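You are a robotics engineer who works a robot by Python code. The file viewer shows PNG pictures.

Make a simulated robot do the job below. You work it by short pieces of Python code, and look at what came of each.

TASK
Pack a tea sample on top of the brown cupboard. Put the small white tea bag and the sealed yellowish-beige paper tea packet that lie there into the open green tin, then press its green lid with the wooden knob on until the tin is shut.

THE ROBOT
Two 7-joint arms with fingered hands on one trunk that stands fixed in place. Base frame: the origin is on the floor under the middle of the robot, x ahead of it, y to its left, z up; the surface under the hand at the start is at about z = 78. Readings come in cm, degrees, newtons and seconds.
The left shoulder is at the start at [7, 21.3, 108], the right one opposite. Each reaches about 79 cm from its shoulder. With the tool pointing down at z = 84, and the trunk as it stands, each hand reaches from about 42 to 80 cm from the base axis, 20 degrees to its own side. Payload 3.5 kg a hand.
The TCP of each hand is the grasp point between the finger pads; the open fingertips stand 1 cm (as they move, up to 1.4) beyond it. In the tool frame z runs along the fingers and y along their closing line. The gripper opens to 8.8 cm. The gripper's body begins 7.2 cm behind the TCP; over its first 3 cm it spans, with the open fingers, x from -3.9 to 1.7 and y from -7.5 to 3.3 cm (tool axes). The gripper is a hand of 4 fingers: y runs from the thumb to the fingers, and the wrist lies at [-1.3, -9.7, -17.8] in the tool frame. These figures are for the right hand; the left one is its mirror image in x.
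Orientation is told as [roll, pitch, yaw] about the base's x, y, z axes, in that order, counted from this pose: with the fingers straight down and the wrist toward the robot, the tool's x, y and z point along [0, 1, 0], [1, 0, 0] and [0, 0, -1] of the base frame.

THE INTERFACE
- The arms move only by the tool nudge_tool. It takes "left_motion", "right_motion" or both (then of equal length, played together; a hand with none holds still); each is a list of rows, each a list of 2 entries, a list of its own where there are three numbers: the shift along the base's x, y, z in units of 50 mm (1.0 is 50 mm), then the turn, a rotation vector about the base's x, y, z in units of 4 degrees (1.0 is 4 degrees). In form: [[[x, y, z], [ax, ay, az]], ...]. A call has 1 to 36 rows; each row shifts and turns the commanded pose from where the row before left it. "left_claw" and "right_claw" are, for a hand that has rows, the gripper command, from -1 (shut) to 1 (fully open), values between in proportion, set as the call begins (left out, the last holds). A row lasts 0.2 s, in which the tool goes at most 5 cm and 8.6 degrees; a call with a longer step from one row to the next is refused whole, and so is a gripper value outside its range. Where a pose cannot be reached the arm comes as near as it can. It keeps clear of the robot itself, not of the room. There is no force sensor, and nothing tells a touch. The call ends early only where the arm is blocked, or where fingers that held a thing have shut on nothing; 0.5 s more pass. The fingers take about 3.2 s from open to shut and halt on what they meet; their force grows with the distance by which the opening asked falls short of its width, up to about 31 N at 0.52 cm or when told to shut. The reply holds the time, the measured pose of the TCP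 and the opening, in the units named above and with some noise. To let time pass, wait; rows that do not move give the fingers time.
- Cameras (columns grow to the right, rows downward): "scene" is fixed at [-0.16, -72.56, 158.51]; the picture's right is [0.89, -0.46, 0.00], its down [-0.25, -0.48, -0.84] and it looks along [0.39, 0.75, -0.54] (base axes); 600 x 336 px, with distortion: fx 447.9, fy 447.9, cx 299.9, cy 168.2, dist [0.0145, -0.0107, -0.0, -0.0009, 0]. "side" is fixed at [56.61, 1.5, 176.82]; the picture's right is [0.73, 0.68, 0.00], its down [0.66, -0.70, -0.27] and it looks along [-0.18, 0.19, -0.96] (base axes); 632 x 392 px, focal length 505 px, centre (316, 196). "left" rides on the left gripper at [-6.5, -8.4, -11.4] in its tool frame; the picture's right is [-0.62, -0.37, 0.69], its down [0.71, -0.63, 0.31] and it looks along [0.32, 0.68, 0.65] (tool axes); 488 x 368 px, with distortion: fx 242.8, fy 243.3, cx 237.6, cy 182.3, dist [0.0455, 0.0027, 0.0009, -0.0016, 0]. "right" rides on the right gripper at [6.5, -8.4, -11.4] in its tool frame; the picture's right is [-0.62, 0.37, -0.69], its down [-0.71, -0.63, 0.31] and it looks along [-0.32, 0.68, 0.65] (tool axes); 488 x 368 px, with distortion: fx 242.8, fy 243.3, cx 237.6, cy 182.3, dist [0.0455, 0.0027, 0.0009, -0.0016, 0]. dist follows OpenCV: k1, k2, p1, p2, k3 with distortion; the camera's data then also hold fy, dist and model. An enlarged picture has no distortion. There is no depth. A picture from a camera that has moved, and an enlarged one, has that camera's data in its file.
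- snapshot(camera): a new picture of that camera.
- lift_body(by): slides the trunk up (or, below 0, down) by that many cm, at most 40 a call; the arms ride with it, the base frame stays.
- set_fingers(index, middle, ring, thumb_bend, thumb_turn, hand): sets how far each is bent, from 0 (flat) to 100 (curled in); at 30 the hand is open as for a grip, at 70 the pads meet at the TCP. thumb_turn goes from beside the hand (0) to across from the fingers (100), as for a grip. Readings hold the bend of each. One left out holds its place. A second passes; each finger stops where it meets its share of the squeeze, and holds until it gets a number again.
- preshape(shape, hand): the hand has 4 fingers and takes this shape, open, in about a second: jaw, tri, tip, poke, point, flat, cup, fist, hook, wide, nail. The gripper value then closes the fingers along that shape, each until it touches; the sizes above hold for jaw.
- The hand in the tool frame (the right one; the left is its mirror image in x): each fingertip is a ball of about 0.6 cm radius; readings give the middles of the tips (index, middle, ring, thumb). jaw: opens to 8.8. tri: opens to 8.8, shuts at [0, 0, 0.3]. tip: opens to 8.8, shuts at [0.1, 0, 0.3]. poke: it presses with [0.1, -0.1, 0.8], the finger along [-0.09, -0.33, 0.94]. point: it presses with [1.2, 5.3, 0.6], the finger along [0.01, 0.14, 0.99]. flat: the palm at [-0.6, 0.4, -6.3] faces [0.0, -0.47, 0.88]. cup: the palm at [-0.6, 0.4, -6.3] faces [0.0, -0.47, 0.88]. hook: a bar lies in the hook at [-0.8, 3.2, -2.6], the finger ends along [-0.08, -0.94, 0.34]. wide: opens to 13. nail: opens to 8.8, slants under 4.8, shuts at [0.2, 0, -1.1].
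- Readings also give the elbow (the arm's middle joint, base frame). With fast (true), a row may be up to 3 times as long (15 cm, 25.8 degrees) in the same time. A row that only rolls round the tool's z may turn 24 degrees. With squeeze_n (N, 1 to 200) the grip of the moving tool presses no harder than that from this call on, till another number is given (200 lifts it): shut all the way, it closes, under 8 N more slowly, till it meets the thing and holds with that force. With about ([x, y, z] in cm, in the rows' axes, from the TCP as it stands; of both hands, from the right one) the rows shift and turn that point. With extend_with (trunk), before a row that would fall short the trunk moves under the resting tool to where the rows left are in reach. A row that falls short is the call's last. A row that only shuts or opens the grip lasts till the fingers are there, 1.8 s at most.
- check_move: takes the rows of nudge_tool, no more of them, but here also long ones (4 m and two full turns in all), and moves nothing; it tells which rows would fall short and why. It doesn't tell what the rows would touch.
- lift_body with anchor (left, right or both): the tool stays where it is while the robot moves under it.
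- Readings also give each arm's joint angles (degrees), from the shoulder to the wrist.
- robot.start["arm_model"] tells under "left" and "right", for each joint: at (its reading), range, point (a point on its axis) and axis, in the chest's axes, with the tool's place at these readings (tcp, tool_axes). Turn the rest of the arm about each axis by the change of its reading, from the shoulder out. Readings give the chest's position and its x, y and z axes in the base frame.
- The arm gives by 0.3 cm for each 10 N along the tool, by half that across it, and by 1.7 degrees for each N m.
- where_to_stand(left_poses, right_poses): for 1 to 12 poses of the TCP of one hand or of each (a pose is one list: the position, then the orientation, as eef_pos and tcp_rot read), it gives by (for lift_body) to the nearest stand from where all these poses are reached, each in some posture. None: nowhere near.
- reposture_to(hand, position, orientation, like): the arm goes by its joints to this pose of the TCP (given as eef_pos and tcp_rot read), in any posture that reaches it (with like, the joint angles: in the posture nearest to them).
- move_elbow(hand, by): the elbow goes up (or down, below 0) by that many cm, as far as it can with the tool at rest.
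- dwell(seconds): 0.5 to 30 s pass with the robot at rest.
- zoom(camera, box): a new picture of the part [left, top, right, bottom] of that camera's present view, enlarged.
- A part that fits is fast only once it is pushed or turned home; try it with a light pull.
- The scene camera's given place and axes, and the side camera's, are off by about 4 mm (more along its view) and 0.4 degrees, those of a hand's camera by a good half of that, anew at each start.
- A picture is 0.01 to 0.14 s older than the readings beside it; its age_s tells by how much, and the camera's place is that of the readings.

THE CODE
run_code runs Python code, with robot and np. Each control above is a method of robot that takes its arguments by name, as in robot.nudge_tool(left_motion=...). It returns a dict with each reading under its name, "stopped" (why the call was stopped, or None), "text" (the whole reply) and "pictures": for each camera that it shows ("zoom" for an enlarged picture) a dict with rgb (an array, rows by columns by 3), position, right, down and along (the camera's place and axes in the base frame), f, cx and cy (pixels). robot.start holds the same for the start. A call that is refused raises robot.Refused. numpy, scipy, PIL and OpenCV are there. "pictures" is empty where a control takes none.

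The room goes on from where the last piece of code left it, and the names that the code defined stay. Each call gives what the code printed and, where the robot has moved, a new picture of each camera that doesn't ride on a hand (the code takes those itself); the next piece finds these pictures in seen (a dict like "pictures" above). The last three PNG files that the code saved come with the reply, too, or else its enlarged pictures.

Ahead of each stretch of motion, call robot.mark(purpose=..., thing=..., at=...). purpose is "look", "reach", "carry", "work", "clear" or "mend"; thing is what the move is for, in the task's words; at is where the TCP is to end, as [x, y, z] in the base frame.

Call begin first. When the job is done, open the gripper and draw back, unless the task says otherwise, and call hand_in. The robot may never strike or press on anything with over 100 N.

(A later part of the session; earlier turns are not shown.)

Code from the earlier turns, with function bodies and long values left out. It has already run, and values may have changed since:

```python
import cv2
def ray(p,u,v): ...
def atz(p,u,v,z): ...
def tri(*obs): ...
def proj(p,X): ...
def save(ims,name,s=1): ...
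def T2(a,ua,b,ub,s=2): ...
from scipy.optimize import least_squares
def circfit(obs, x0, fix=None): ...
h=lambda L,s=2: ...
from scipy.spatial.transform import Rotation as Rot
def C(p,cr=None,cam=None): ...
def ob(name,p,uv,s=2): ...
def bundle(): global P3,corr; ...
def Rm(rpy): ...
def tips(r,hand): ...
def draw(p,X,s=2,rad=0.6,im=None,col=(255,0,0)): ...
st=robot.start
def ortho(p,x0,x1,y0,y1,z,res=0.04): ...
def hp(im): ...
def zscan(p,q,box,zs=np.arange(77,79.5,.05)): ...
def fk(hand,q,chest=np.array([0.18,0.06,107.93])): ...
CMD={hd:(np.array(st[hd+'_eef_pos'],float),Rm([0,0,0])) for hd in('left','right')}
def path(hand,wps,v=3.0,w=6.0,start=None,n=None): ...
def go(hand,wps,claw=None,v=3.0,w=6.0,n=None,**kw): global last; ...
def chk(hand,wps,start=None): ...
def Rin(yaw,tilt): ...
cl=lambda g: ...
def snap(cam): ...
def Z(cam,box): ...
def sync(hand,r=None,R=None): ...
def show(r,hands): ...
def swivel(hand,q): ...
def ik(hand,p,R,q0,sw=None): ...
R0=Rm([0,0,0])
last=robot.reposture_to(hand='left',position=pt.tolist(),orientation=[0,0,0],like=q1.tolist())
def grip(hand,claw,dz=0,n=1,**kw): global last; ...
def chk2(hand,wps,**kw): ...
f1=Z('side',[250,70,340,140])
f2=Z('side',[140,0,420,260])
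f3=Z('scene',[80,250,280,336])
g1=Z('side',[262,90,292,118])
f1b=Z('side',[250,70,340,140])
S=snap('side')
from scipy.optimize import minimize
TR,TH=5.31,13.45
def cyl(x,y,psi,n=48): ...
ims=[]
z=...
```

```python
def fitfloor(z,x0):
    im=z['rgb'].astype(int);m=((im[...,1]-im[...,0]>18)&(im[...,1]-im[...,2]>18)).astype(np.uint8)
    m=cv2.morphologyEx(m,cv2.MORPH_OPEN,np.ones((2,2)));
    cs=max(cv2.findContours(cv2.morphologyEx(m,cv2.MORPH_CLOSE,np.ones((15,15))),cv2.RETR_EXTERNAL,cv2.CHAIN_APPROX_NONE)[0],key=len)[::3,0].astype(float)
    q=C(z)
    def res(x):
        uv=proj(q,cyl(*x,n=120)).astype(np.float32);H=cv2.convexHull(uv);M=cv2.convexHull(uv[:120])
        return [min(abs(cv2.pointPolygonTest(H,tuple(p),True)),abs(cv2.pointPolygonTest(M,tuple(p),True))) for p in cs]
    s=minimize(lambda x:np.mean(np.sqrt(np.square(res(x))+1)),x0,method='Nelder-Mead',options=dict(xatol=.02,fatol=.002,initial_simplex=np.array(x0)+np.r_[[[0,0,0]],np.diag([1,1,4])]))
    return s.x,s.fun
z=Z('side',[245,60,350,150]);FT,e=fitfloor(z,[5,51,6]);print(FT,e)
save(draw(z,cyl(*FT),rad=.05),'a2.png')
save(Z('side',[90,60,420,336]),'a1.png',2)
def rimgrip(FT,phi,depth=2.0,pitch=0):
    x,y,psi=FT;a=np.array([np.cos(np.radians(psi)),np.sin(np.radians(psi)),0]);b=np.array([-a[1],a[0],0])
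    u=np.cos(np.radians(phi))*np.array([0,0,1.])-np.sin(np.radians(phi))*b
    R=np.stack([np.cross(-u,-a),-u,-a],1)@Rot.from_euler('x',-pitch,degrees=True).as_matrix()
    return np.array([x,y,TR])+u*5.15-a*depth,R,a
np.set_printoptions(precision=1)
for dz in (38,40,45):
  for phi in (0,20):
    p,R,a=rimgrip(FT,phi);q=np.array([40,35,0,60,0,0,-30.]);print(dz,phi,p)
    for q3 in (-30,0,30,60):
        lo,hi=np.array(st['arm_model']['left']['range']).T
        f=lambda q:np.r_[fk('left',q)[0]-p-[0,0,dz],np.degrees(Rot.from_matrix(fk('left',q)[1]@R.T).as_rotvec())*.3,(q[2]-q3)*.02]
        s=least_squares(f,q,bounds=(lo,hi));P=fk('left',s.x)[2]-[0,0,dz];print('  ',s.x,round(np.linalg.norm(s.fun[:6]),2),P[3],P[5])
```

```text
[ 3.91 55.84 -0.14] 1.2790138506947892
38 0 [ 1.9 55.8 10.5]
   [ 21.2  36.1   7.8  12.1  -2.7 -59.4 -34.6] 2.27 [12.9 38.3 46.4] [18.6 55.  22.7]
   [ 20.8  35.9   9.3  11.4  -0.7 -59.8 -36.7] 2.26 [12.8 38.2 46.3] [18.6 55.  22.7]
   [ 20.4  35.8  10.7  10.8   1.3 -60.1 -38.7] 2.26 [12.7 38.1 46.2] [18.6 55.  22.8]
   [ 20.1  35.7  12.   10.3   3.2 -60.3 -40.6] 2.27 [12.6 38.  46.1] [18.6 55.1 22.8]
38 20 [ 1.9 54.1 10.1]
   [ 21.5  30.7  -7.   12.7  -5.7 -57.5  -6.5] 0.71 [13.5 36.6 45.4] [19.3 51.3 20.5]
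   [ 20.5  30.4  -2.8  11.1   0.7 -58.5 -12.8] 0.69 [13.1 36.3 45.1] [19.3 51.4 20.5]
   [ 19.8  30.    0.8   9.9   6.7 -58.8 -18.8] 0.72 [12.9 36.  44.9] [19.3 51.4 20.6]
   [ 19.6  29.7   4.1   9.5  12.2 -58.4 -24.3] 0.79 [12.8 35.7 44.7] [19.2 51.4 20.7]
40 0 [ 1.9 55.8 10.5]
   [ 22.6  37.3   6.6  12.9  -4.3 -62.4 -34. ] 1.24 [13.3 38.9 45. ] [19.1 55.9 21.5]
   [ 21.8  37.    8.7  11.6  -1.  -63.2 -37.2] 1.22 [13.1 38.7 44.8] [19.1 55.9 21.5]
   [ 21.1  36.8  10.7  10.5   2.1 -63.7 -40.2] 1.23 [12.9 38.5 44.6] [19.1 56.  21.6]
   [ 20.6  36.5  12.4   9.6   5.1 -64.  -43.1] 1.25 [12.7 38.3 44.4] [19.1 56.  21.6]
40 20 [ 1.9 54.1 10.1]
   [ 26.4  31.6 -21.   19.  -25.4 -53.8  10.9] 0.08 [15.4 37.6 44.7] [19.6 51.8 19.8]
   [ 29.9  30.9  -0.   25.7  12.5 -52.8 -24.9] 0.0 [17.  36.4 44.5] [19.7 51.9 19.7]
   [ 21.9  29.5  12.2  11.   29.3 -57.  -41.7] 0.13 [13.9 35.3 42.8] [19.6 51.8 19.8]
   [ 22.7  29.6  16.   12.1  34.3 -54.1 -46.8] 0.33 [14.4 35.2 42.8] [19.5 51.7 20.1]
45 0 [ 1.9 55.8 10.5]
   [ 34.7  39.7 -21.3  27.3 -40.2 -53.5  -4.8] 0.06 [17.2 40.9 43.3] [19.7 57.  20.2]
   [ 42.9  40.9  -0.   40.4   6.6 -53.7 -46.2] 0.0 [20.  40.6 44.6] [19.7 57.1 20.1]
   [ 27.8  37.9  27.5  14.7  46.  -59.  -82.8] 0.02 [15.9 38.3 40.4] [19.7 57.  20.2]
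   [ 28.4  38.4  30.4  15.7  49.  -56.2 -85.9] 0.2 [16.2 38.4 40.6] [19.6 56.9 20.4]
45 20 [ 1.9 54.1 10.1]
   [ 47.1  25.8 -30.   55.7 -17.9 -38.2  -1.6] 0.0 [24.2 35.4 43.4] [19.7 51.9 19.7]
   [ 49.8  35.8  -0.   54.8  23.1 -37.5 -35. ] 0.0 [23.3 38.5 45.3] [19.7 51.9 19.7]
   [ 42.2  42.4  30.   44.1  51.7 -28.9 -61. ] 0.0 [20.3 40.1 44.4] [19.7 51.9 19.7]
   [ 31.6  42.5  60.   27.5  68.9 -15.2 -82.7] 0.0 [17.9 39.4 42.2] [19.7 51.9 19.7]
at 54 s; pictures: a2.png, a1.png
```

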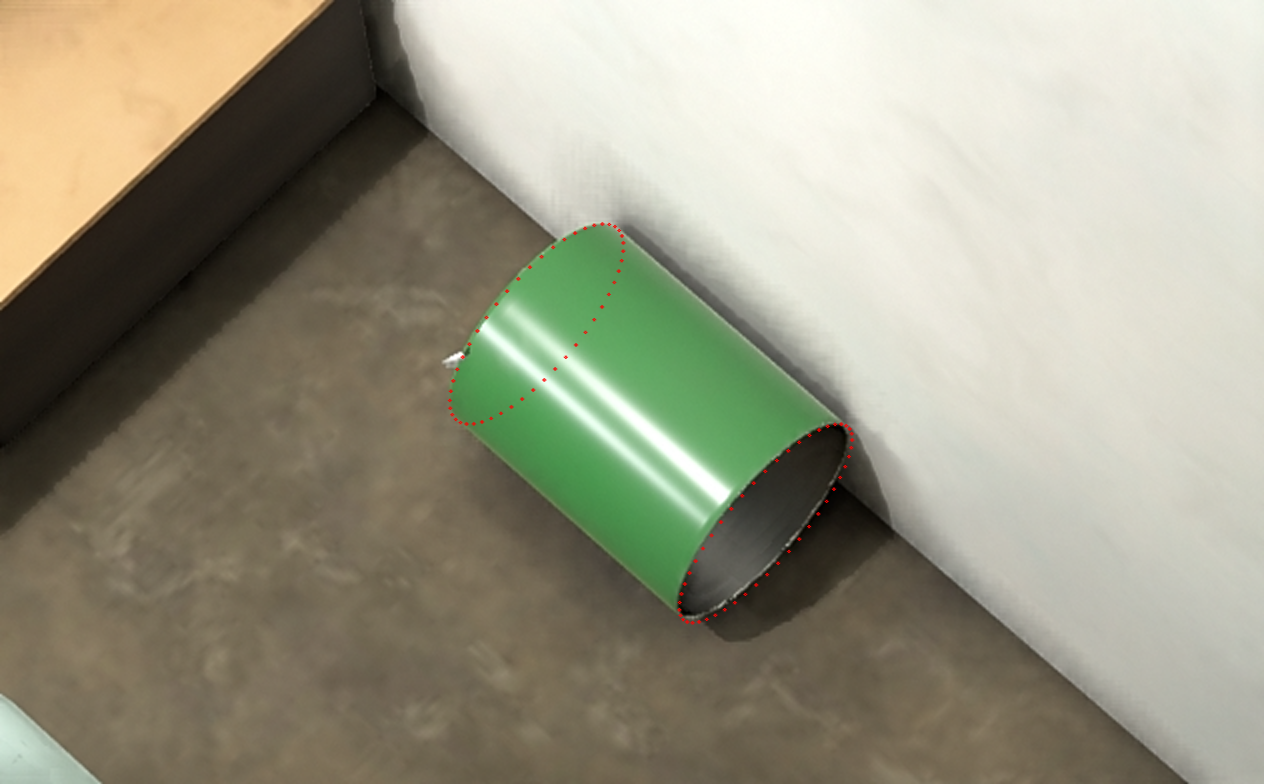

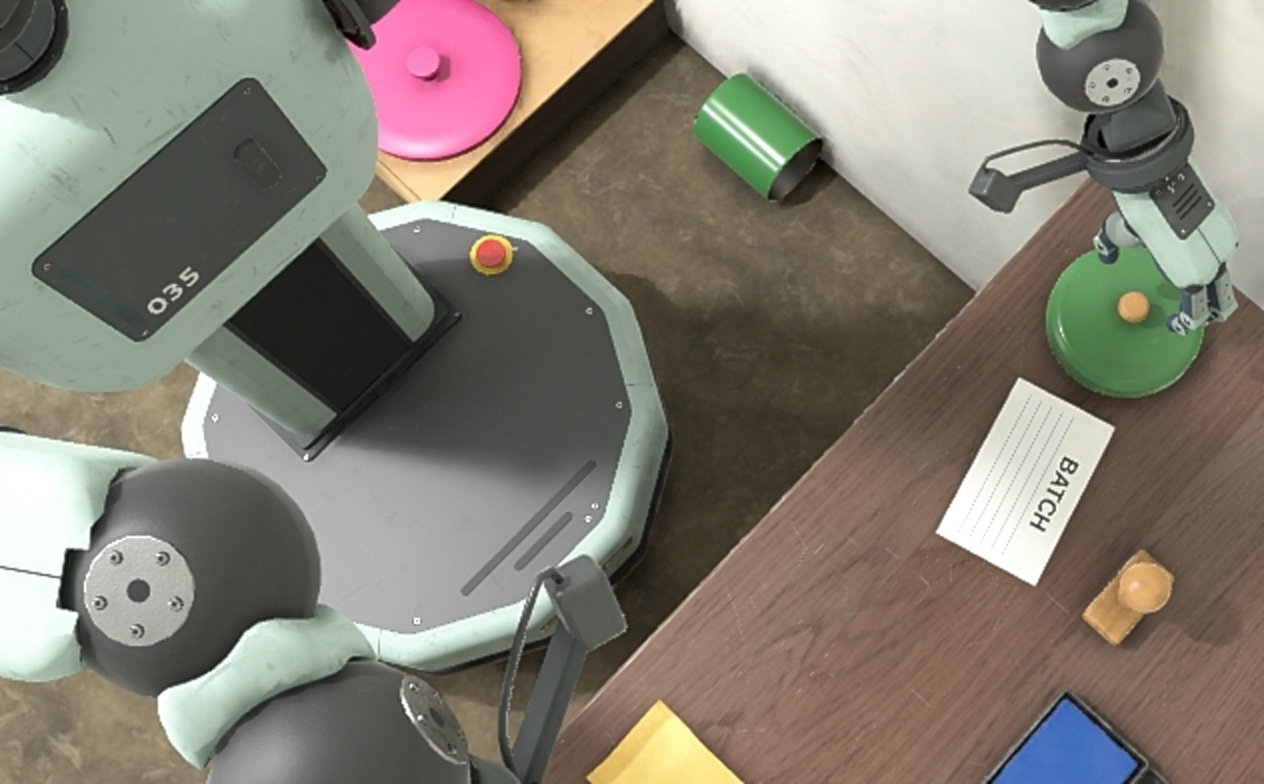

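```python
def sim(hand,wps,q,dz=0,every=2,**kw):
    rows,_=path(hand,wps,**kw);p,R=CMD[hand];p=p.copy()
    for i,(d,w) in enumerate(rows):
        p=p+np.array(d)*5;R=Rot.from_rotvec(np.radians(np.array(w)*4)).as_matrix()@R
        if i%every==0 or i==len(rows)-1:
            q,e=ik(hand,p+[0,0,dz],R,q);P=fk(hand,q)[2]-[0,0,dz];print(i,p,q,round(e,2),'elb',P[3],'wr',P[5])
def both(WL,WR,vl=3,wl=6,lc=None,rc=None,check=False,**kw):
    global last
    n=max(len(path('left',WL,vl,wl)[0]),len(path('right',WR,vl,wl)[0]))
    rl,el=path('left',WL,vl,wl,n=n);rr,er=path('right',WR,vl,wl,n=n)
    if check:
        t=robot.check_move(left_motion=rl,right_motion=rr)['text'];print(n,t);return t.startswith('every row')
    if lc is not None: kw['left_claw']=lc
    if rc is not None: kw['right_claw']=rc
    last=robot.nudge_tool(left_motion=rl,right_motion=rr,**kw);CMD['left']=el;CMD['right']=er;show(last,['left','right']);return last
DZ=46
p,Rf,a=rimgrip([4,54,2],22)
WL=[([46,40.5,87.5],Rm([0,8,0])),([33,42,85],Rm([0,30,0])),([20,46,71],Rm([0,65,0])),(p+a*9+[0,-1,DZ+2],Rf)]
WR=[([66,-7,138],Rm([0,-45,0]))]
sim('left',WL,np.array(last['left_joint angles']),every=3)
sim('right',WR,np.array(last['right_joint angles']),every=5)
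both(WL,WR,check=True)
```

```text
0 [51.2 40.  86.7] [147.5  58.6  12.4 104.2  30.2   1.4 -53.2] 0.0 elb [ 17.8  46.1 119.8] wr [ 41.7  41.3 104.6]
3 [43.7 40.7 87.4] [162.1  59.3   2.8 111.4  41.6  -6.2 -52.7] 0.0 elb [ 14.3  46.6 121.5] wr [ 37.9  42.  106.8]
6 [35.  41.7 85.7] [169.8  57.8  -7.7 117.1  49.  -13.5 -53.9] 0.0 elb [ 12.4  46.4 122.6] wr [ 34.1  42.9 105.9]
9 [28.2 43.1 81.7] [161.2  57.1 -10.4 115.8  52.5 -17.7 -56.9] 0.0 elb [ 14.6  46.3 121.8] wr [ 32.8  44.3 101.4]
12 [22.6 44.9 74.6] [134.6  56.1  -4.9 106.4  49.3 -20.2 -59.6] 0.0 elb [ 20.5  45.9 117.3] wr [32.3 46.2 92.4]
15 [17.5 47.2 67.8] [104.3  49.5   2.6  92.7  44.8 -24.1 -55.2] 0.0 elb [ 26.3  43.6 109.9] wr [31.3 47.3 82.7]
18 [12.9 50.  61. ] [ 74.1  38.7   7.1  69.7  43.  -34.  -46.6] 0.0 elb [28.5 39.5 98.8] wr [29.7 48.5 72.3]
21 [11.1 51.3 58.1] [ 59.2  32.5   5.5  52.6  41.3 -44.8 -43.1] 0.0 elb [26.9 36.9 92.6] wr [28.9 49.5 67.5]
0 [ 57.4  -6.5 117.6] [154.6  -2.4  36.1  67.7  45.  -43.6 -14.7] 0.0 elb [ 21.7 -18.4 133.5] wr [ 47.4  -7.7 135.2]
5 [ 62.4  -6.8 129.5] [157.9  -3.5  34.4  59.7  39.6 -28.6 -15.3] 0.0 elb [ 20.2 -17.9 134.2] wr [ 45.8  -8.  141. ]
10 [ 66.  -7. 138.] [155.4  -5.5  31.6  49.3  33.5 -17.9 -16.3] 0.0 elb [ 21.3 -17.  133.5] wr [ 46.6  -8.3 143.7]
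22 every row is in reach
left fingertips at the last pose, as now bent (base frame): [[10.7, 51.8, 55.0], [10.7, 53.1, 55.5], [15.7, 53.2, 59.4], [10.8, 50.2, 61.0]]
right fingertips at the last pose, as now bent (base frame): [[69.5, -6.6, 141.4], [69.6, -8.0, 141.4], [69.4, -9.4, 141.6], [62.4, -7.1, 134.5]]
at 59 s; pictures: scene, side
```

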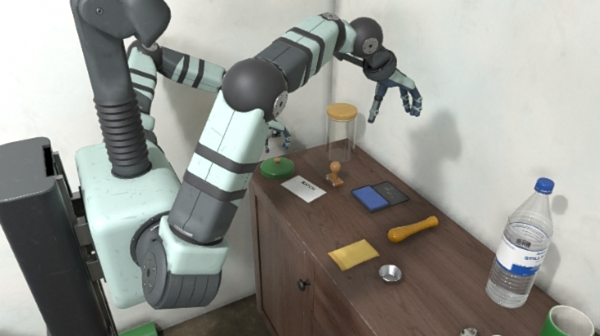

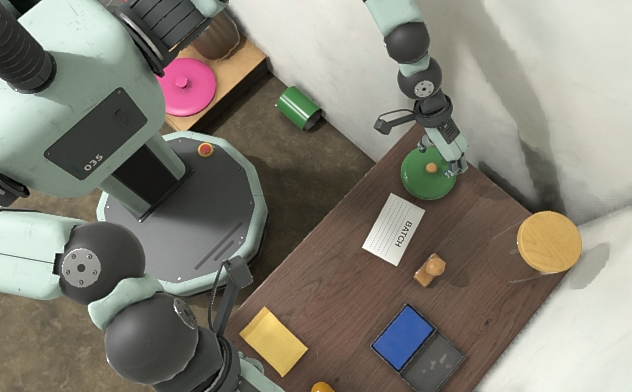

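```python
robot.mark(purpose='mend',thing='open green tin',at=[11,51,12])
r=both(WL,WR,lc=cl(4.5))
if np.linalg.norm(np.array(r['left_eef_pos'])-CMD['left'][0])<1 and r['right_eef_pos'][2]>137:
    last=robot.lift_body(by=-38);show(last,['left','right'])
    for hd in CMD: CMD[hd]=(CMD[hd][0]-[0,0,38],CMD[hd][1])
    save(snap('left'),'a1.png',2)
```

```text
stopped None | time: 64.2 | left_eef_pos: [10.98, 51.23, 58.04] | left_tcp_rot: [89.9, 68.1, 91.8] | left_finger_gap: 4.51 | left_shape: tri | left_bend: [49.0, 49.0, 95.0, 49.0, 100.0] | left_fingertips: [[-0.69, 2.92, 0.26], [0.68, 2.92, 0.3], [2.19, -0.54, -4.55], [0.02, -2.91, 0.23]] | left_joint angles: [60.3, 32.7, 4.6, 55.1, 39.8, -43.6, -41.6] | left_elbow: [27.3, 37.01, 92.97] | right_eef_pos: [66.05, -7.03, 138.1] | right_tcp_rot: [-0.1, -44.7, 0.1] | right_finger_gap: 8.78 | right_shape: jaw | right_bend: [30.0, 30.0, 30.0, 30.0, 97.0] | right_fingertips: [[0.49, 4.86, 0.29], [-0.96, 5.02, 0.3], [-2.31, 4.99, 0.05], [-0.01, -5.05, 0.07]] | right_joint angles: [156.4, -5.1, 31.3, 50.3, 33.2, -18.2, -16.0] | right_elbow: [20.99, -17.25, 133.58] | left joints allow a turn about the tool's z of: [40.0, -70.0] | right joints allow a turn about the tool's z of: [20.0, -50.0] | chest position: [0.24, 0.17, 107.99]
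stopped None | time: 69.6 | left_eef_pos: [11.05, 51.22, 20.16] | left_tcp_rot: [89.7, 68.3, 91.7] | left_finger_gap: 4.51 | left_shape: tri | left_bend: [49.0, 49.0, 95.0, 49.0, 100.0] | left_fingertips: [[-0.69, 2.92, 0.26], [0.68, 2.92, 0.3], [2.19, -0.54, -4.55], [0.02, -2.91, 0.23]] | left_joint angles: [59.9, 33.0, 6.0, 54.1, 41.6, -43.4, -43.2] | left_elbow: [26.79, 37.19, 55.19] | right_eef_pos: [65.93, -7.08, 99.99] | right_tcp_rot: [-0.1, -44.7, 0.1] | right_finger_gap: 8.78 | right_shape: jaw | right_bend: [30.0, 30.0, 30.0, 30.0, 97.0] | right_fingertips: [[0.49, 4.86, 0.29], [-0.96, 5.02, 0.3], [-2.31, 4.99, 0.05], [-0.01, -5.05, 0.07]] | right_joint angles: [156.0, -4.9, 32.1, 50.0, 33.9, -17.9, -16.8] | right_elbow: [20.86, -16.97, 95.81] | chest position: [0.14, 0.16, 69.95]
at 70 s; pictures: scene, side, a1.png
```

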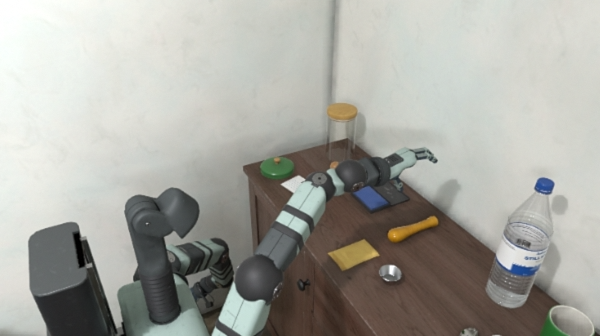

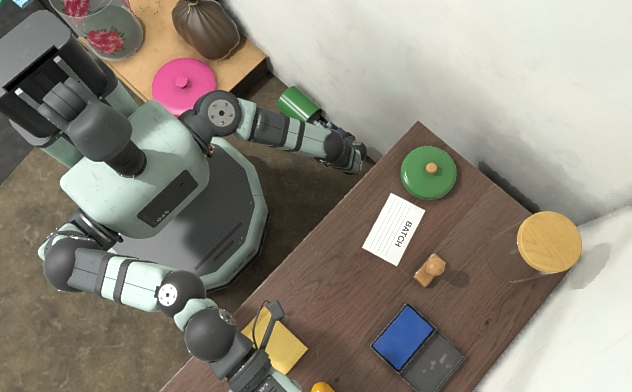

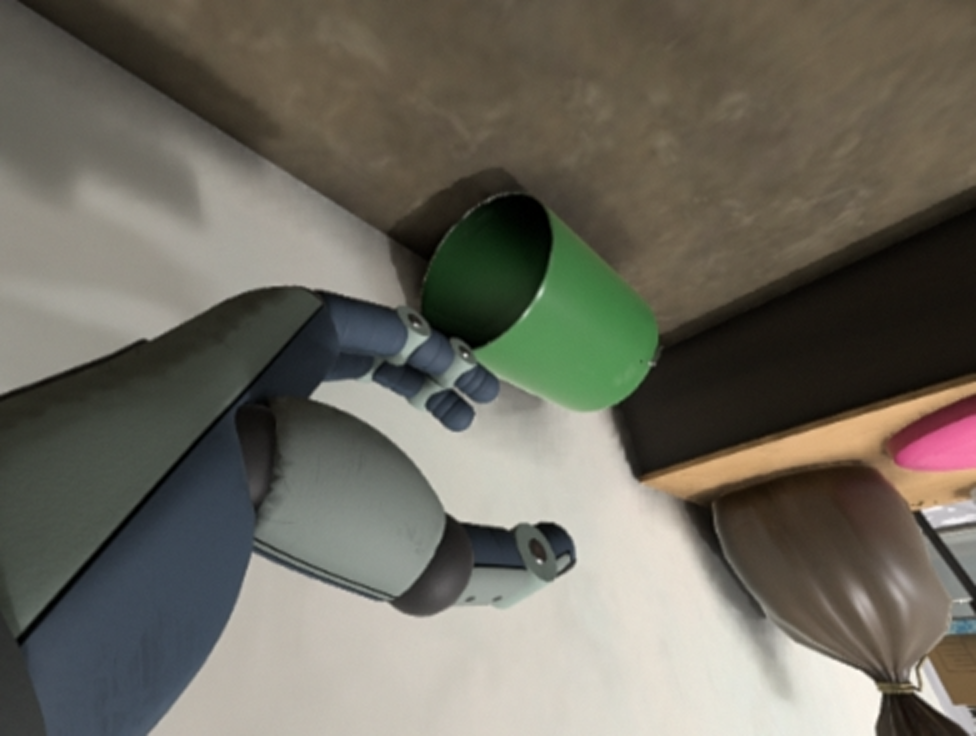

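```python
import time
def pin(q,X):
    Y=X-q['position'];w=Y@q['along'];return np.c_[Y@q['right']/w*q['f']+q['cx'],Y@q['down']/w*q['f']+q['cy']]
def segd(P,poly):
    A=poly;B=np.roll(poly,-1,0);D=B-A;t=np.clip(((P[:,None]-A)*D).sum(2)/((D*D).sum(1)+1e-9),0,1)
    return np.linalg.norm(P[:,None]-A-t[...,None]*D,axis=2).min(1)
def greenc(z,n=90):
    im=z['rgb'].astype(int);m=((im[...,1]-im[...,0]>18)&(im[...,1]-im[...,2]>18)&(im[...,1]>55)).astype(np.uint8)
    m=cv2.morphologyEx(m,cv2.MORPH_OPEN,np.ones((3,3)))
    cs=max(cv2.findContours(cv2.morphologyEx(m,cv2.MORPH_CLOSE,np.ones((11,11))),cv2.RETR_EXTERNAL,cv2.CHAIN_APPROX_NONE)[0],key=cv2.contourArea)[:,0].astype(float)
    return cs[::max(1,len(cs)//n)]
def fitfloor2(zs,x0):
    D=[(C(z),greenc(z)) for z in zs]
    def res(x):
        r=[];X=cyl(*x,n=40)
        for q,cs in D:
            uv=pin(q,X);H=uv[cv2.convexHull(uv.astype(np.float32),returnPoints=False)[:,0]]
            r.append(np.minimum(segd(cs,H),segd(cs,uv[:40])))
        return np.concatenate(r)
    x=x0
    for fs in (10,1.5): s=least_squares(res,x,loss='cauchy',f_scale=fs,diff_step=1e-4,max_nfev=25,x_scale=[1,1,5]);x=s.x
    return x,np.median(s.fun)
last=robot.lift_body(by=-8);show(last,['left'])
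for hd in CMD: CMD[hd]=(CMD[hd][0]-[0,0,8],CMD[hd][1])
zl=Z('left',[170,90,390,270]);zs=Z('side',[245,60,350,150])
t=time.time();FT,e=fitfloor2([zl,zs],FT);print(FT,e,time.time()-t,fitfloor2([zl],FT))
save(draw(zl,cyl(*FT),rad=.05),'a1.png');save(draw(zs,cyl(*FT),rad=.05),'a2.png')
```

```text
stopped None | time: 76.0 | left_eef_pos: [10.9, 51.18, 12.12] | left_tcp_rot: [89.9, 68.1, 91.8] | left_finger_gap: 4.51 | left_shape: tri | left_bend: [49.0, 49.0, 95.0, 49.0, 100.0] | left_fingertips: [[-0.69, 2.92, 0.26], [0.68, 2.92, 0.3], [2.19, -0.54, -4.55], [0.02, -2.91, 0.23]] | left_joint angles: [60.0, 33.0, 5.8, 54.4, 41.4, -43.4, -42.9] | left_elbow: [27.15, 37.23, 46.92] | chest position: [0.21, 0.08, 62.04]
[ 3.9 56.   0.4] 1.2024174748836174 0.06996607780456543 (array([ 4.1, 55.9, -0. ]), np.float64(0.6353990582737331))
at 77 s; pictures: scene, side, a1.png, a2.png
```

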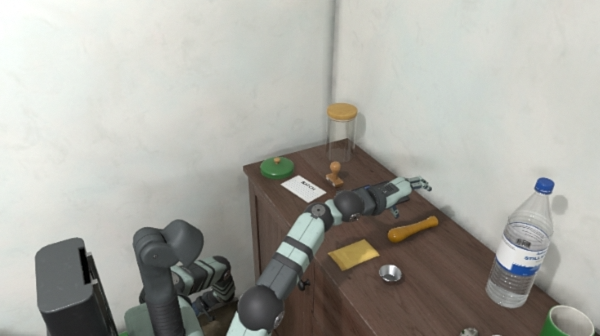

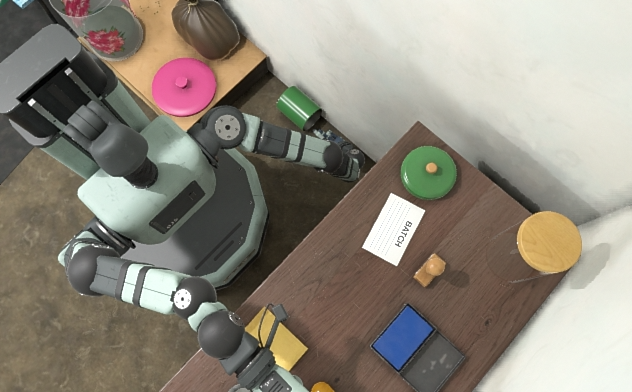

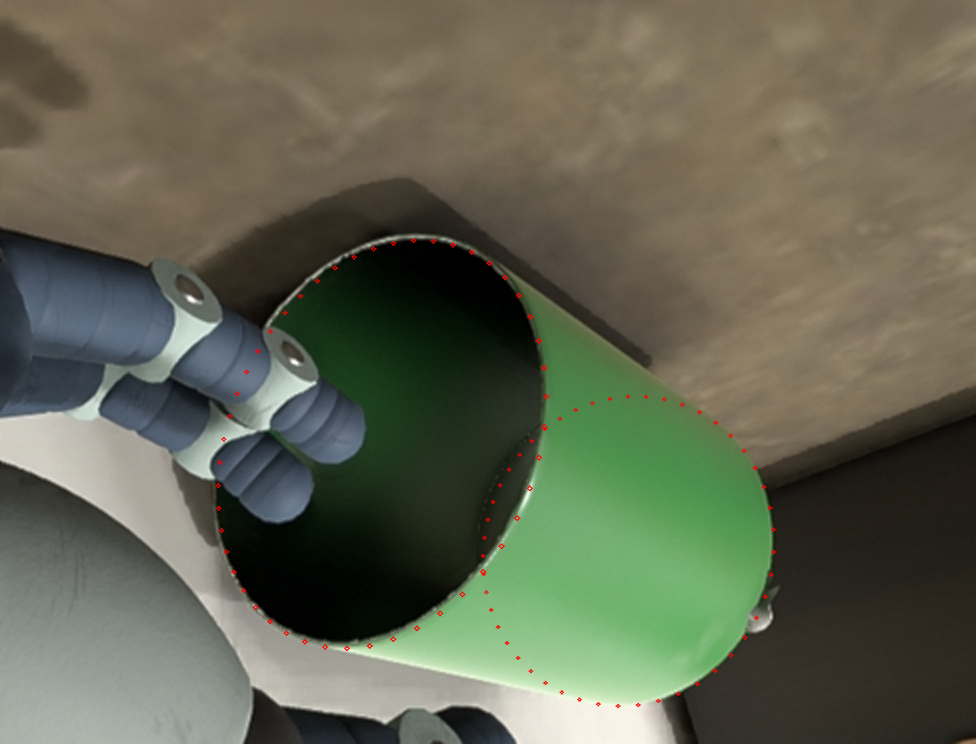

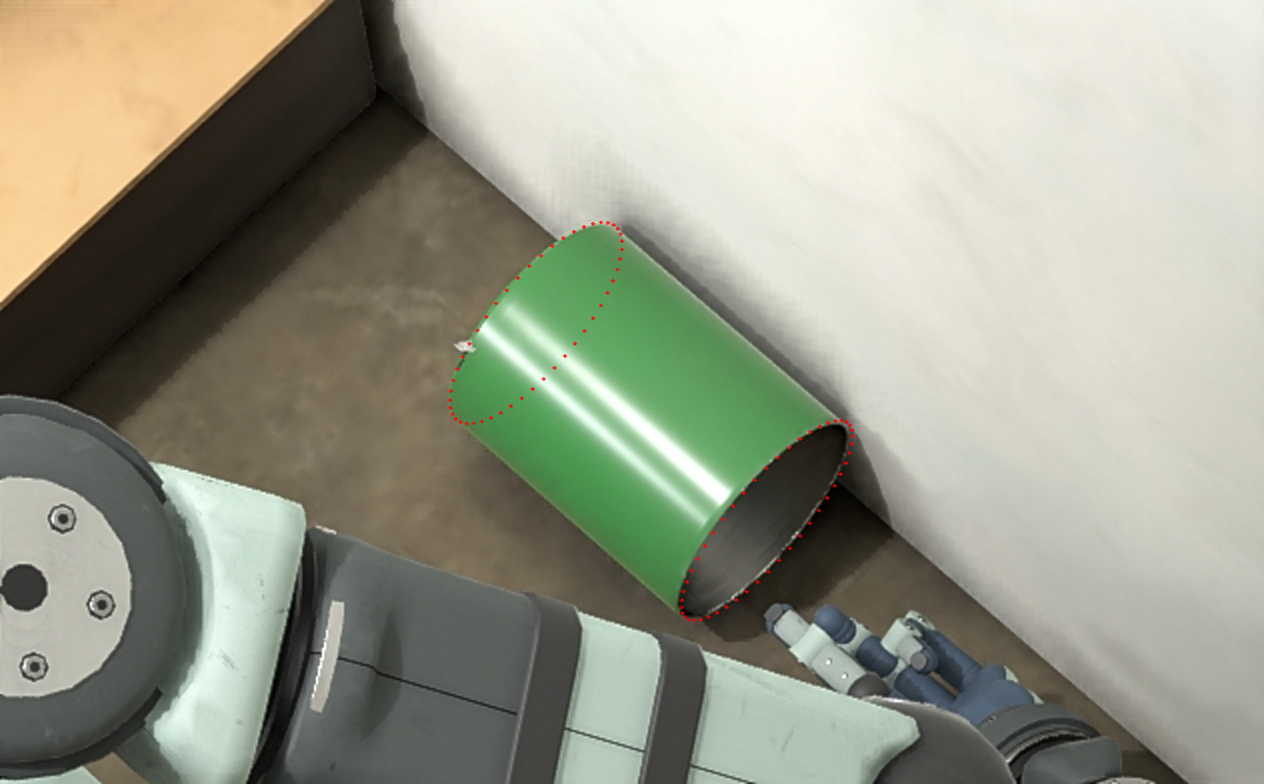

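```python
np.set_printoptions(precision=2)
zl=Z('left',[170,90,390,270]);FT,e=fitfloor2([zl],FT);print(FT,e)
p,Rf,a=rimgrip(FT,22,depth=2.1)
W=[(p+a*5.5,Rf),(p,None)]
if e<1.5 and chk2('left',W,v=1.6):
    robot.mark(purpose='mend',thing='open green tin',at=p.tolist())
    go('left',W,v=1.6)
    zs=Z('side',[245,60,350,150]);F2,e=fitfloor2([zs],FT);print(F2,e)
    if np.linalg.norm(F2[:2]-FT[:2])<0.8:
        grip('left',-1,n=8,squeeze_n=25)
    save(Z('left',[150,110,420,350]),'a1.png',2);save(Z('side',[245,60,350,150]),'a2.png',2)
```

```text
[ 4.12 55.85 -0.04] 0.6172598184529707
10 every row is in reach
left fingertips at the last pose, as now bent (base frame): [[1.7, 54.4, 7.1], [1.7, 55.7, 7.6], [6.6, 55.6, 11.4], [1.7, 52.8, 12.7]]
stopped None | time: 84.8 | left_eef_pos: [1.97, 53.83, 10.0] | left_tcp_rot: [90.3, 68.1, 90.5] | left_finger_gap: 4.51 | left_shape: tri | left_bend: [49.0, 49.0, 95.0, 49.0, 100.0] | left_fingertips: [[-0.69, 2.92, 0.26], [0.68, 2.92, 0.3], [2.19, -0.54, -4.55], [0.02, -2.91, 0.23]] | left_joint angles: [51.6, 38.8, 7.5, 57.2, 33.9, -32.9, -41.2] | left_elbow: [23.27, 39.21, 45.23] | left joints allow a turn about the tool's z of: [40.0, -70.0] | chest position: [0.2, 0.09, 62.04]
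[ 3.79 55.78 -0.37] 0.9358266405201537
stopped None | time: 88.6 | left_eef_pos: [1.98, 53.87, 9.99] | left_tcp_rot: [90.3, 68.1, 90.3] | left_finger_gap: 0.0 | left_shape: tri | left_bend: [70.0, 70.0, 100.0, 71.0, 100.0] | left_fingertips: [[-0.79, 0.39, 0.29], [0.71, 0.52, 0.31], [2.1, -0.4, -5.37], [-0.02, -0.63, 0.15]] | left_joint angles: [51.6, 38.9, 7.5, 57.2, 33.9, -32.8, -41.2] | left_elbow: [23.27, 39.21, 45.23] | left joints allow a turn about the tool's z of: [40.0, -70.0] | chest position: [0.2, 0.09, 62.04]
at 90 s; pictures: scene, side, a1.png, a2.png
```

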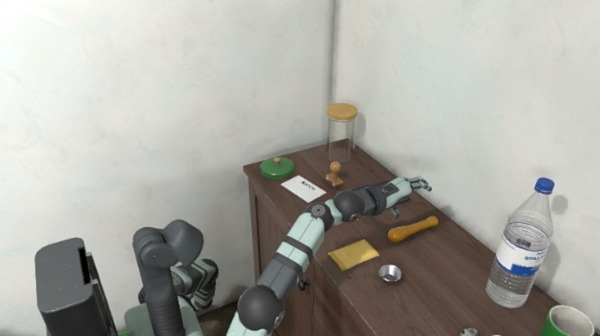

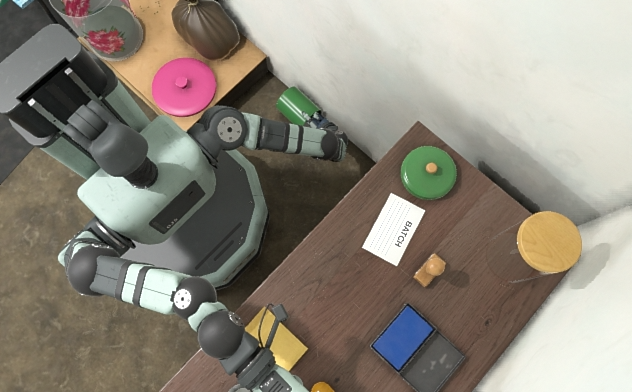

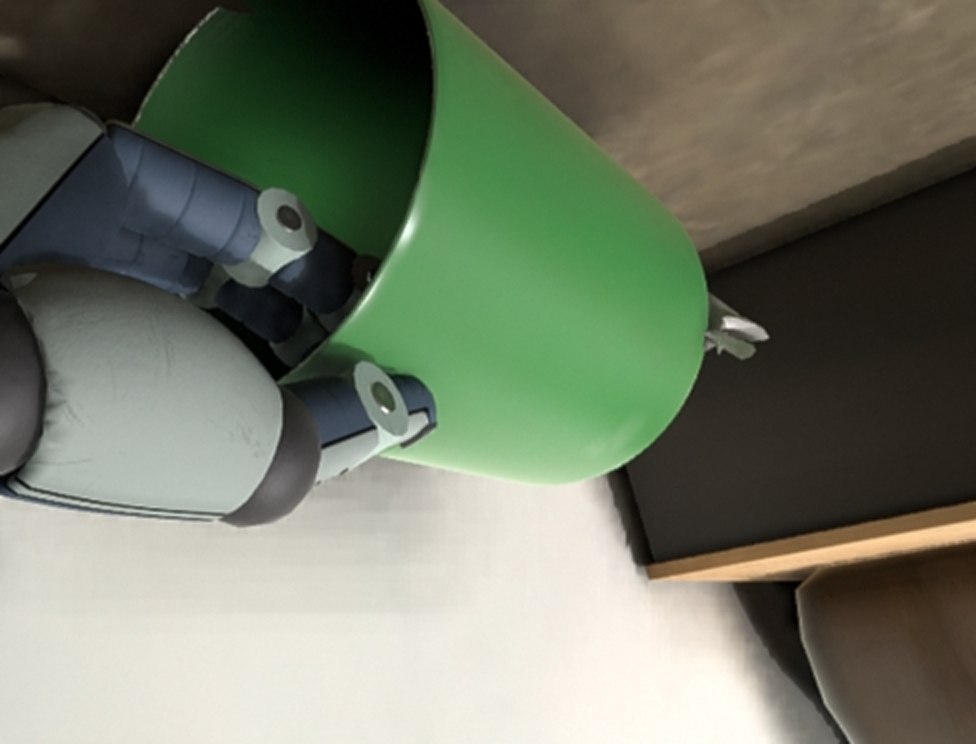

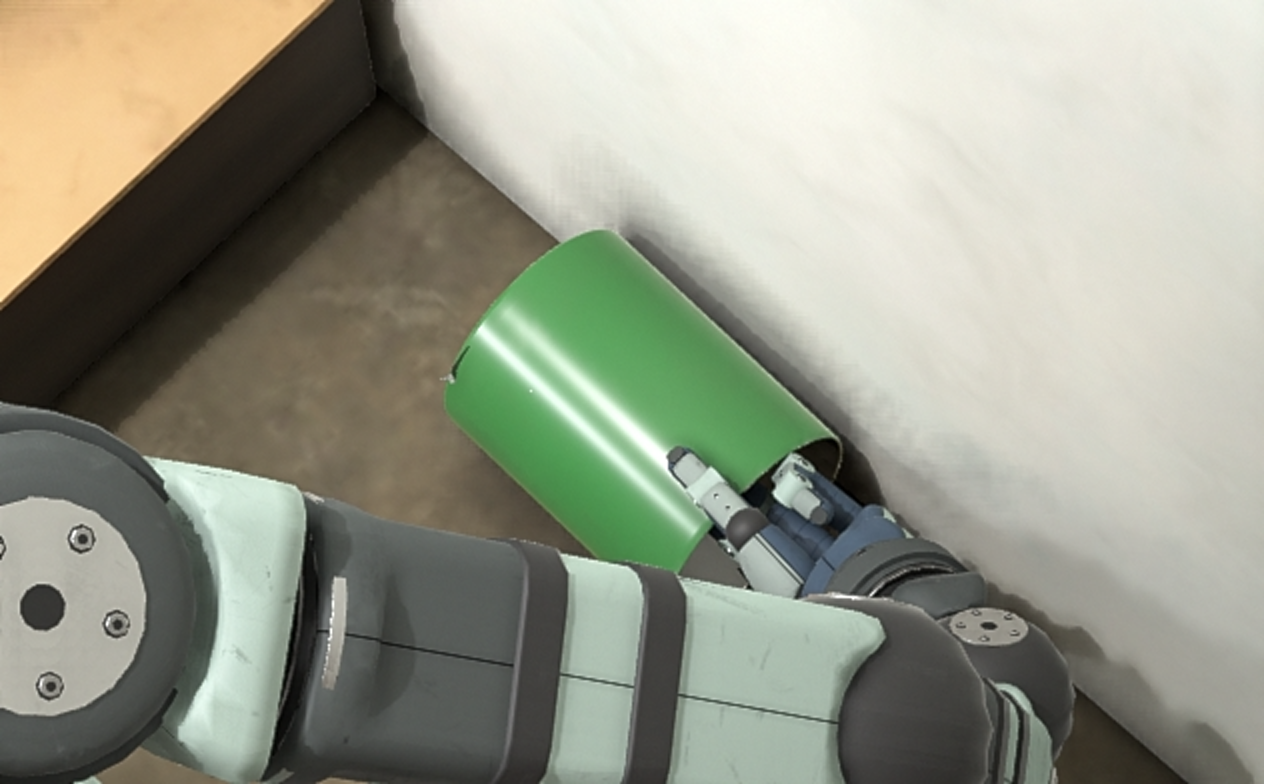

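```python
W=[([2.5,52,14],None),([12,47,24],Rm([0,50,0]))]
sim('left',W,np.array(last['left_joint angles']),dz=46,every=4,v=1.6,w=4)
if chk2('left',W,v=1.6,w=4):
    robot.mark(purpose='mend',thing='open green tin',at=[48.7,6,89.6])
    go('left',W,v=1.6,w=4)
    save(Z('left',[150,90,420,350]),'a1.png',2);save(Z('side',[245,60,370,170]),'a2.png',2)
```

```text
0 [ 2.03 53.78 10.37] [ 52.64  38.97   7.27  58.35  34.31 -32.27 -41.37] 0.0 elb [23.58 39.54 45.59] wr [19.81 51.31 19.82]
4 [ 2.74 51.54 14.92] [ 70.38  44.35   3.16  80.16  37.14 -20.66 -41.48] 0.0 elb [25.92 41.78 52.1 ] wr [20.02 49.16 25.29]
8 [ 4.78 49.56 18.92] [ 96.91  52.62 -10.41 101.85  30.96  -6.71 -47.25] 0.0 elb [24.62 45.03 61.22] wr [19.16 47.98 33.14]
12 [ 8.21 47.93 22.18] [120.41  52.44 -29.18 114.    18.69  -2.66 -54.75] 0.0 elb [22.73 45.52 68.3 ] wr [18.96 47.71 39.38]
16 [11.82 47.03 23.94] [133.15  51.03 -39.66 117.76   8.68  -4.07 -61.19] 0.0 elb [20.92 45.37 72.03] wr [19.37 48.22 42.73]
17 [12. 47. 24.] [133.63  51.01 -40.01 117.82   8.27  -4.21 -61.47] 0.0 elb [20.83 45.37 72.16] wr [19.4  48.26 42.85]
18 every row is in reach
left fingertips at the last pose, as now bent (base frame): [[12.0, 46.4, 23.5], [12.1, 47.7, 23.3], [16.0, 49.1, 27.7], [11.5, 47.0, 24.2]]
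stopped None | time: 98.4 | left_eef_pos: [12.11, 47.19, 24.01] | left_tcp_rot: [-0.4, 50.0, -0.1] | left_finger_gap: 0.0 | left_shape: tri | left_bend: [70.0, 70.0, 100.0, 71.0, 100.0] | left_fingertips: [[-0.94, 0.4, 0.28], [0.76, 0.61, 0.41], [2.11, -0.31, -5.6], [-0.1, -0.68, 0.24]] | left_joint angles: [143.5, 57.4, -40.5, 118.0, 19.1, -3.4, -65.4] | left_elbow: [17.1, 47.06, 72.08] | left joints allow a turn about the tool's z of: [190.0, -240.0] | chest position: [0.2, 0.11, 62.01]
at 100 s; pictures: scene, side, a1.png, a2.png
```

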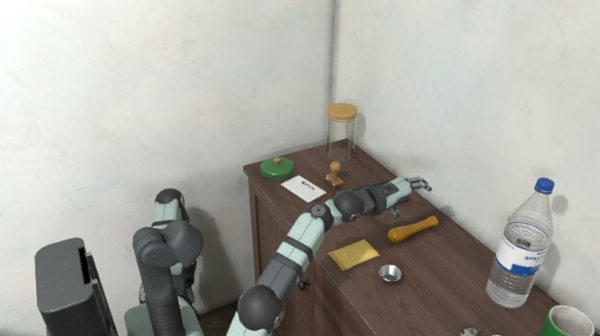

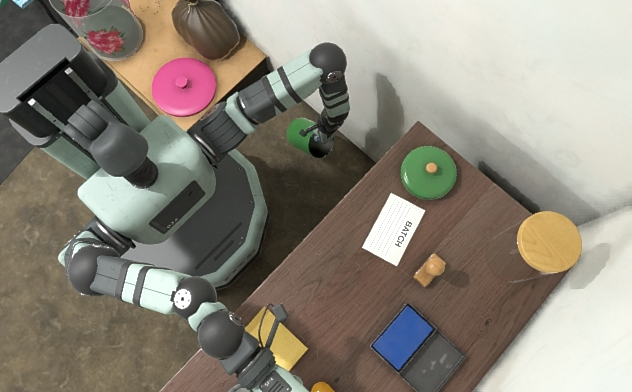

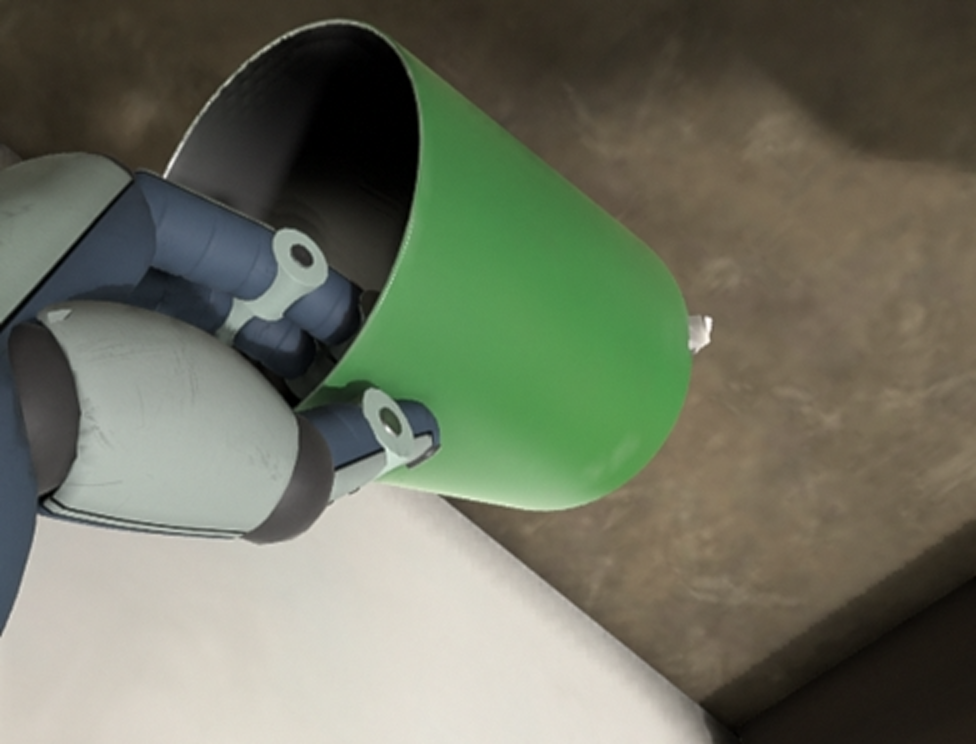

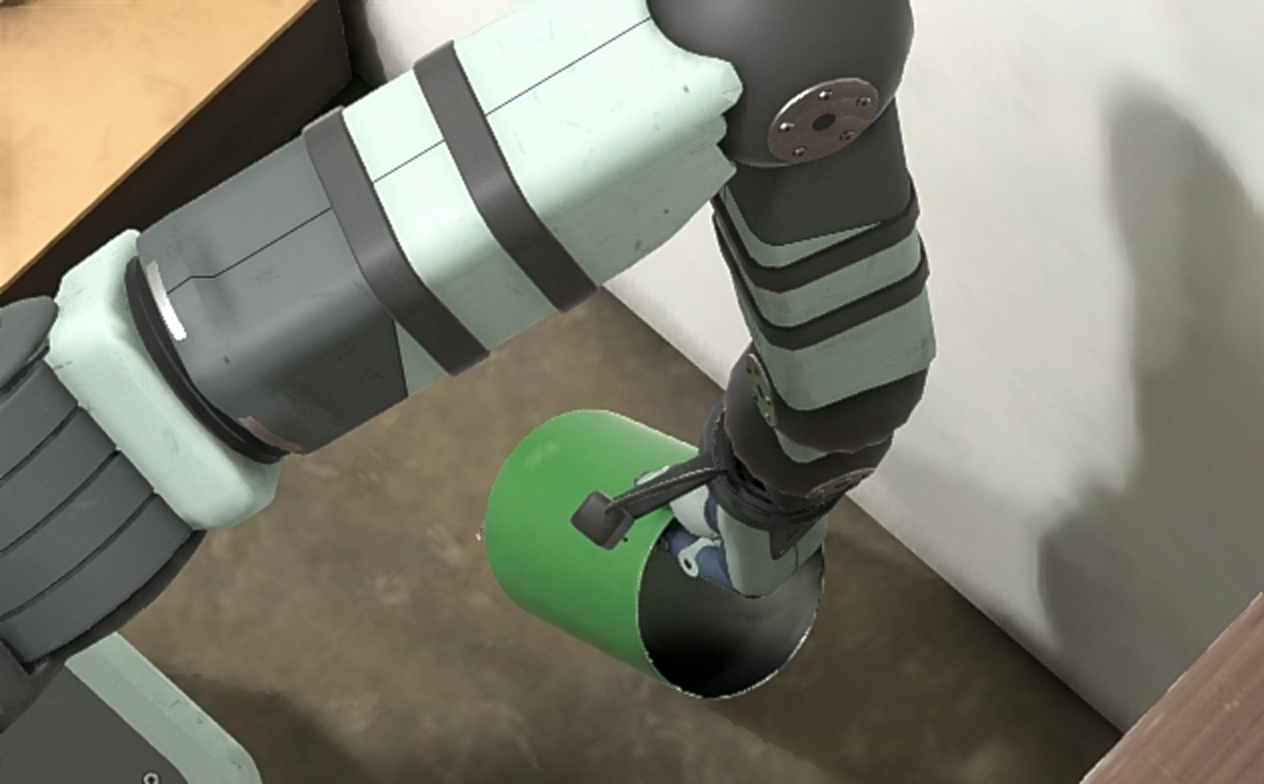

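```python
for by in (40,22):
    last=robot.lift_body(by=by);show(last,['left'])
    for hd in CMD: CMD[hd]=(CMD[hd][0]+[0,0,by],CMD[hd][1])
DZ=-16
WL=[([26,42,97],Rm([0,25,0])),([38,28,99],Rm([0,8,0])),([47.5,10,96],R0),([48.7,6,92.5],R0)]
WR=[([60,-14,128],Rm([0,-10,20]))]
np.set_printoptions(precision=1)
sim('left',WL,np.array(last['left_joint angles']),dz=DZ,every=3,v=2.4,w=4)
both(WL,WR,vl=2.4,wl=4,check=True)
save(Z('left',[150,90,420,350]),'a1.png',2)
```

```text
stopped None | time: 109.3 | left_eef_pos: [12.2, 47.12, 63.75] | left_tcp_rot: [-0.3, 50.0, 0.0] | left_finger_gap: 0.0 | left_shape: tri | left_bend: [70.0, 70.0, 100.0, 71.0, 100.0] | left_fingertips: [[-0.61, 0.4, 0.22], [0.61, 0.51, 0.47], [2.11, -0.31, -5.6], [0.1, -0.61, 0.17]] | left_joint angles: [143.5, 57.9, -40.1, 117.8, 19.6, -3.1, -65.5] | left_elbow: [17.58, 47.32, 112.05] | chest position: [0.06, 0.21, 101.94]
stopped None | time: 112.8 | left_eef_pos: [11.99, 47.15, 85.85] | left_tcp_rot: [-0.3, 50.0, 0.0] | left_finger_gap: 0.0 | left_shape: tri | left_bend: [70.0, 70.0, 100.0, 70.0, 100.0] | left_fingertips: [[-0.75, 0.41, 0.31], [0.77, 0.56, 0.42], [2.11, -0.31, -5.6], [-0.04, -0.62, 0.25]] | left_joint angles: [143.5, 57.8, -40.4, 117.9, 19.4, -3.1, -65.6] | left_elbow: [16.91, 46.89, 134.35] | chest position: [0.2, 0.3, 124.05]
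0 [12.4 47.  86.4] [144.3  57.  -40.5 118.1  19.3  -3.7 -65.3] 0.0 elb [ 17.1  47.  134.4] wr [ 19.6  48.2 105.3]
3 [17.2 46.1 91.2] [156.4  48.6 -45.7 124.1  14.9  -5.9 -63. ] 0.0 elb [ 16.   44.8 139.6] wr [ 21.6  47.3 110.9]
6 [22.4 43.9 95.4] [165.7  42.3 -45.  129.5  12.3  -5.9 -58.9] 0.0 elb [ 13.9  42.6 143.3] wr [ 23.6  45.2 115.6]
9 [27.4 41.1 97.4] [168.8  40.7 -39.3 132.9  10.9  -1.4 -53.6] 0.0 elb [ 13.2  41.9 144.3] wr [ 25.5  42.3 117.5]
12 [32.2 36.2 98.4] [164.3  38.9 -26.5 136.4  11.2   6.3 -43.5] 0.0 elb [ 15.4  40.8 144.6] wr [ 28.   37.5 118.2]
15 [36.5 30.2 99. ] [155.2  33.  -11.1 138.9  11.   16.5 -30. ] 0.0 elb [ 19.7  37.8 144.9] wr [ 30.2  31.4 118.2]
18 [40.4 24.3 98.8] [146.   22.3   2.6 137.1  12.7  22.8 -14.3] 0.0 elb [ 24.6  32.4 145. ] wr [ 32.7  25.5 117.6]
21 [44.  17.9 98. ] [138.7   9.9  13.9 131.2  17.7  24.4   1.7] 0.0 elb [ 28.3  25.6 144. ] wr [ 35.4  19.2 116.4]
24 [46.8 11.8 96.6] [132.6  -1.1  21.9 123.2  23.8  24.2  13.9] 0.0 elb [ 30.4  19.6 141.9] wr [ 37.4  13.  114.5]
27 [48.5  6.9 93.5] [125.2  -9.2  25.5 113.9  28.3  23.1  20.2] 0.0 elb [ 32.1  15.3 138.5] wr [ 38.8   8.2 111.3]
29 [48.7  6.  92.5] [123.  -10.8  25.8 111.5  29.   23.   21.1] 0.0 elb [ 32.4  14.5 137.4] wr [ 39.    7.3 110.3]
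30 every row is in reach
left fingertips at the last pose, as now bent (base frame): [[49.1, 5.3, 92.2], [49.2, 6.7, 92.1], [48.4, 8.1, 98.0], [48.1, 6.0, 92.3]]
right fingertips at the last pose, as now bent (base frame): [[64.3, -12.0, 128.7], [64.9, -13.3, 128.7], [65.4, -14.6, 129.0], [55.3, -15.8, 127.1]]
at 114 s; pictures: scene, side, a1.png
```

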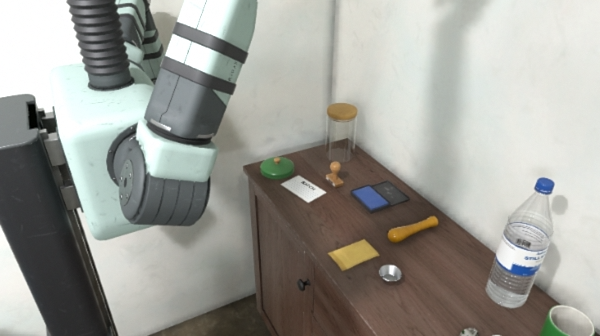

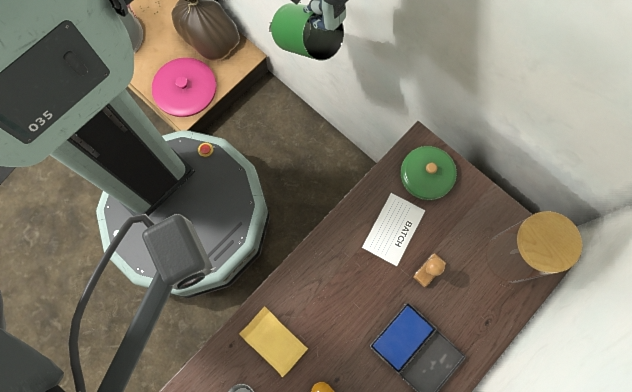

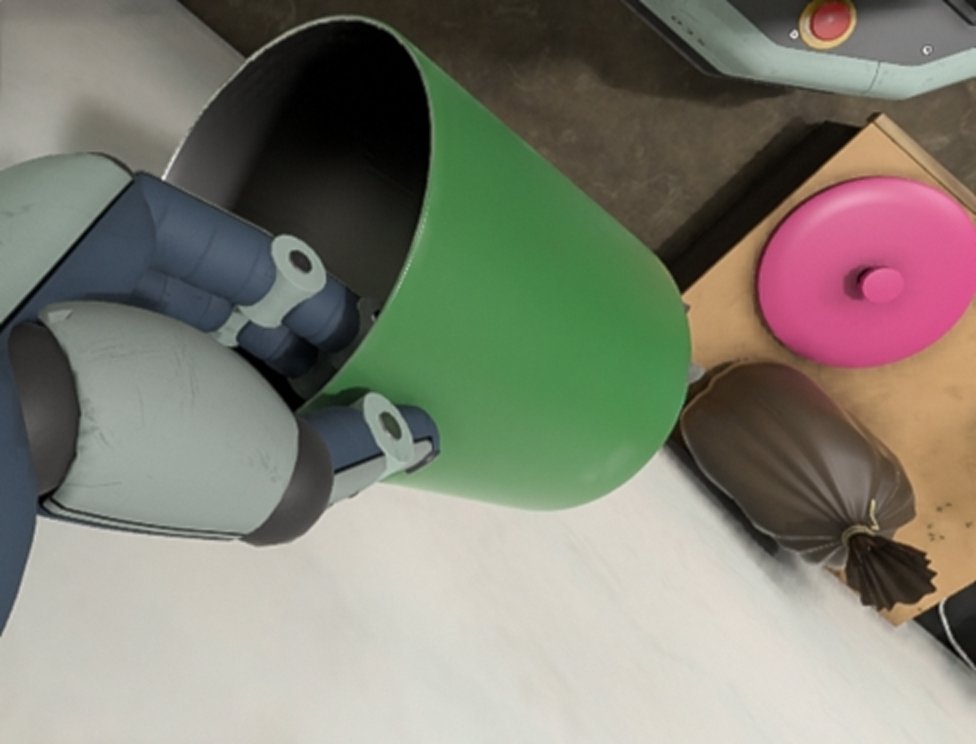

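```python
r=both(WL,WR,vl=2.4,wl=4)
za=Z('scene',[290,140,390,245]);zb=Z('side',[270,250,376,352]);zl=Z('left',[150,90,420,350])
save(za,'a1.png',2);save(zb,'a2.png',2);save(zl,'a3.png',2)
```

```text
stopped None | time: 125.4 | left_eef_pos: [48.6, 6.03, 92.49] | left_tcp_rot: [0.1, -0.3, 0.1] | left_finger_gap: 0.0 | left_shape: tri | left_bend: [70.0, 70.0, 100.0, 71.0, 100.0] | left_fingertips: [[-0.76, 0.52, 0.32], [0.8, 0.52, 0.41], [2.11, -0.31, -5.6], [-0.02, -0.52, 0.19]] | left_joint angles: [123.3, -10.5, 26.7, 112.8, 30.3, 24.0, 21.8] | left_elbow: [32.62, 14.64, 137.56] | right_eef_pos: [60.03, -14.11, 128.06] | right_tcp_rot: [0.2, -10.0, 20.3] | right_finger_gap: 8.78 | right_shape: jaw | right_bend: [30.0, 30.0, 30.0, 30.0, 97.0] | right_fingertips: [[0.49, 4.86, 0.29], [-0.96, 5.02, 0.3], [-2.31, 4.99, 0.05], [-0.01, -5.05, 0.07]] | right_joint angles: [155.1, 19.8, 30.3, 89.0, 22.5, -24.1, -30.1] | right_elbow: [21.14, -30.07, 148.39] | left joints allow a turn about the tool's z of: [240.0, -50.0] | right joints allow a turn about the tool's z of: [80.0, -70.0] | chest position: [0.42, -0.07, 123.81]
at 127 s; pictures: scene, side, a1.png, a2.png, a3.png
```

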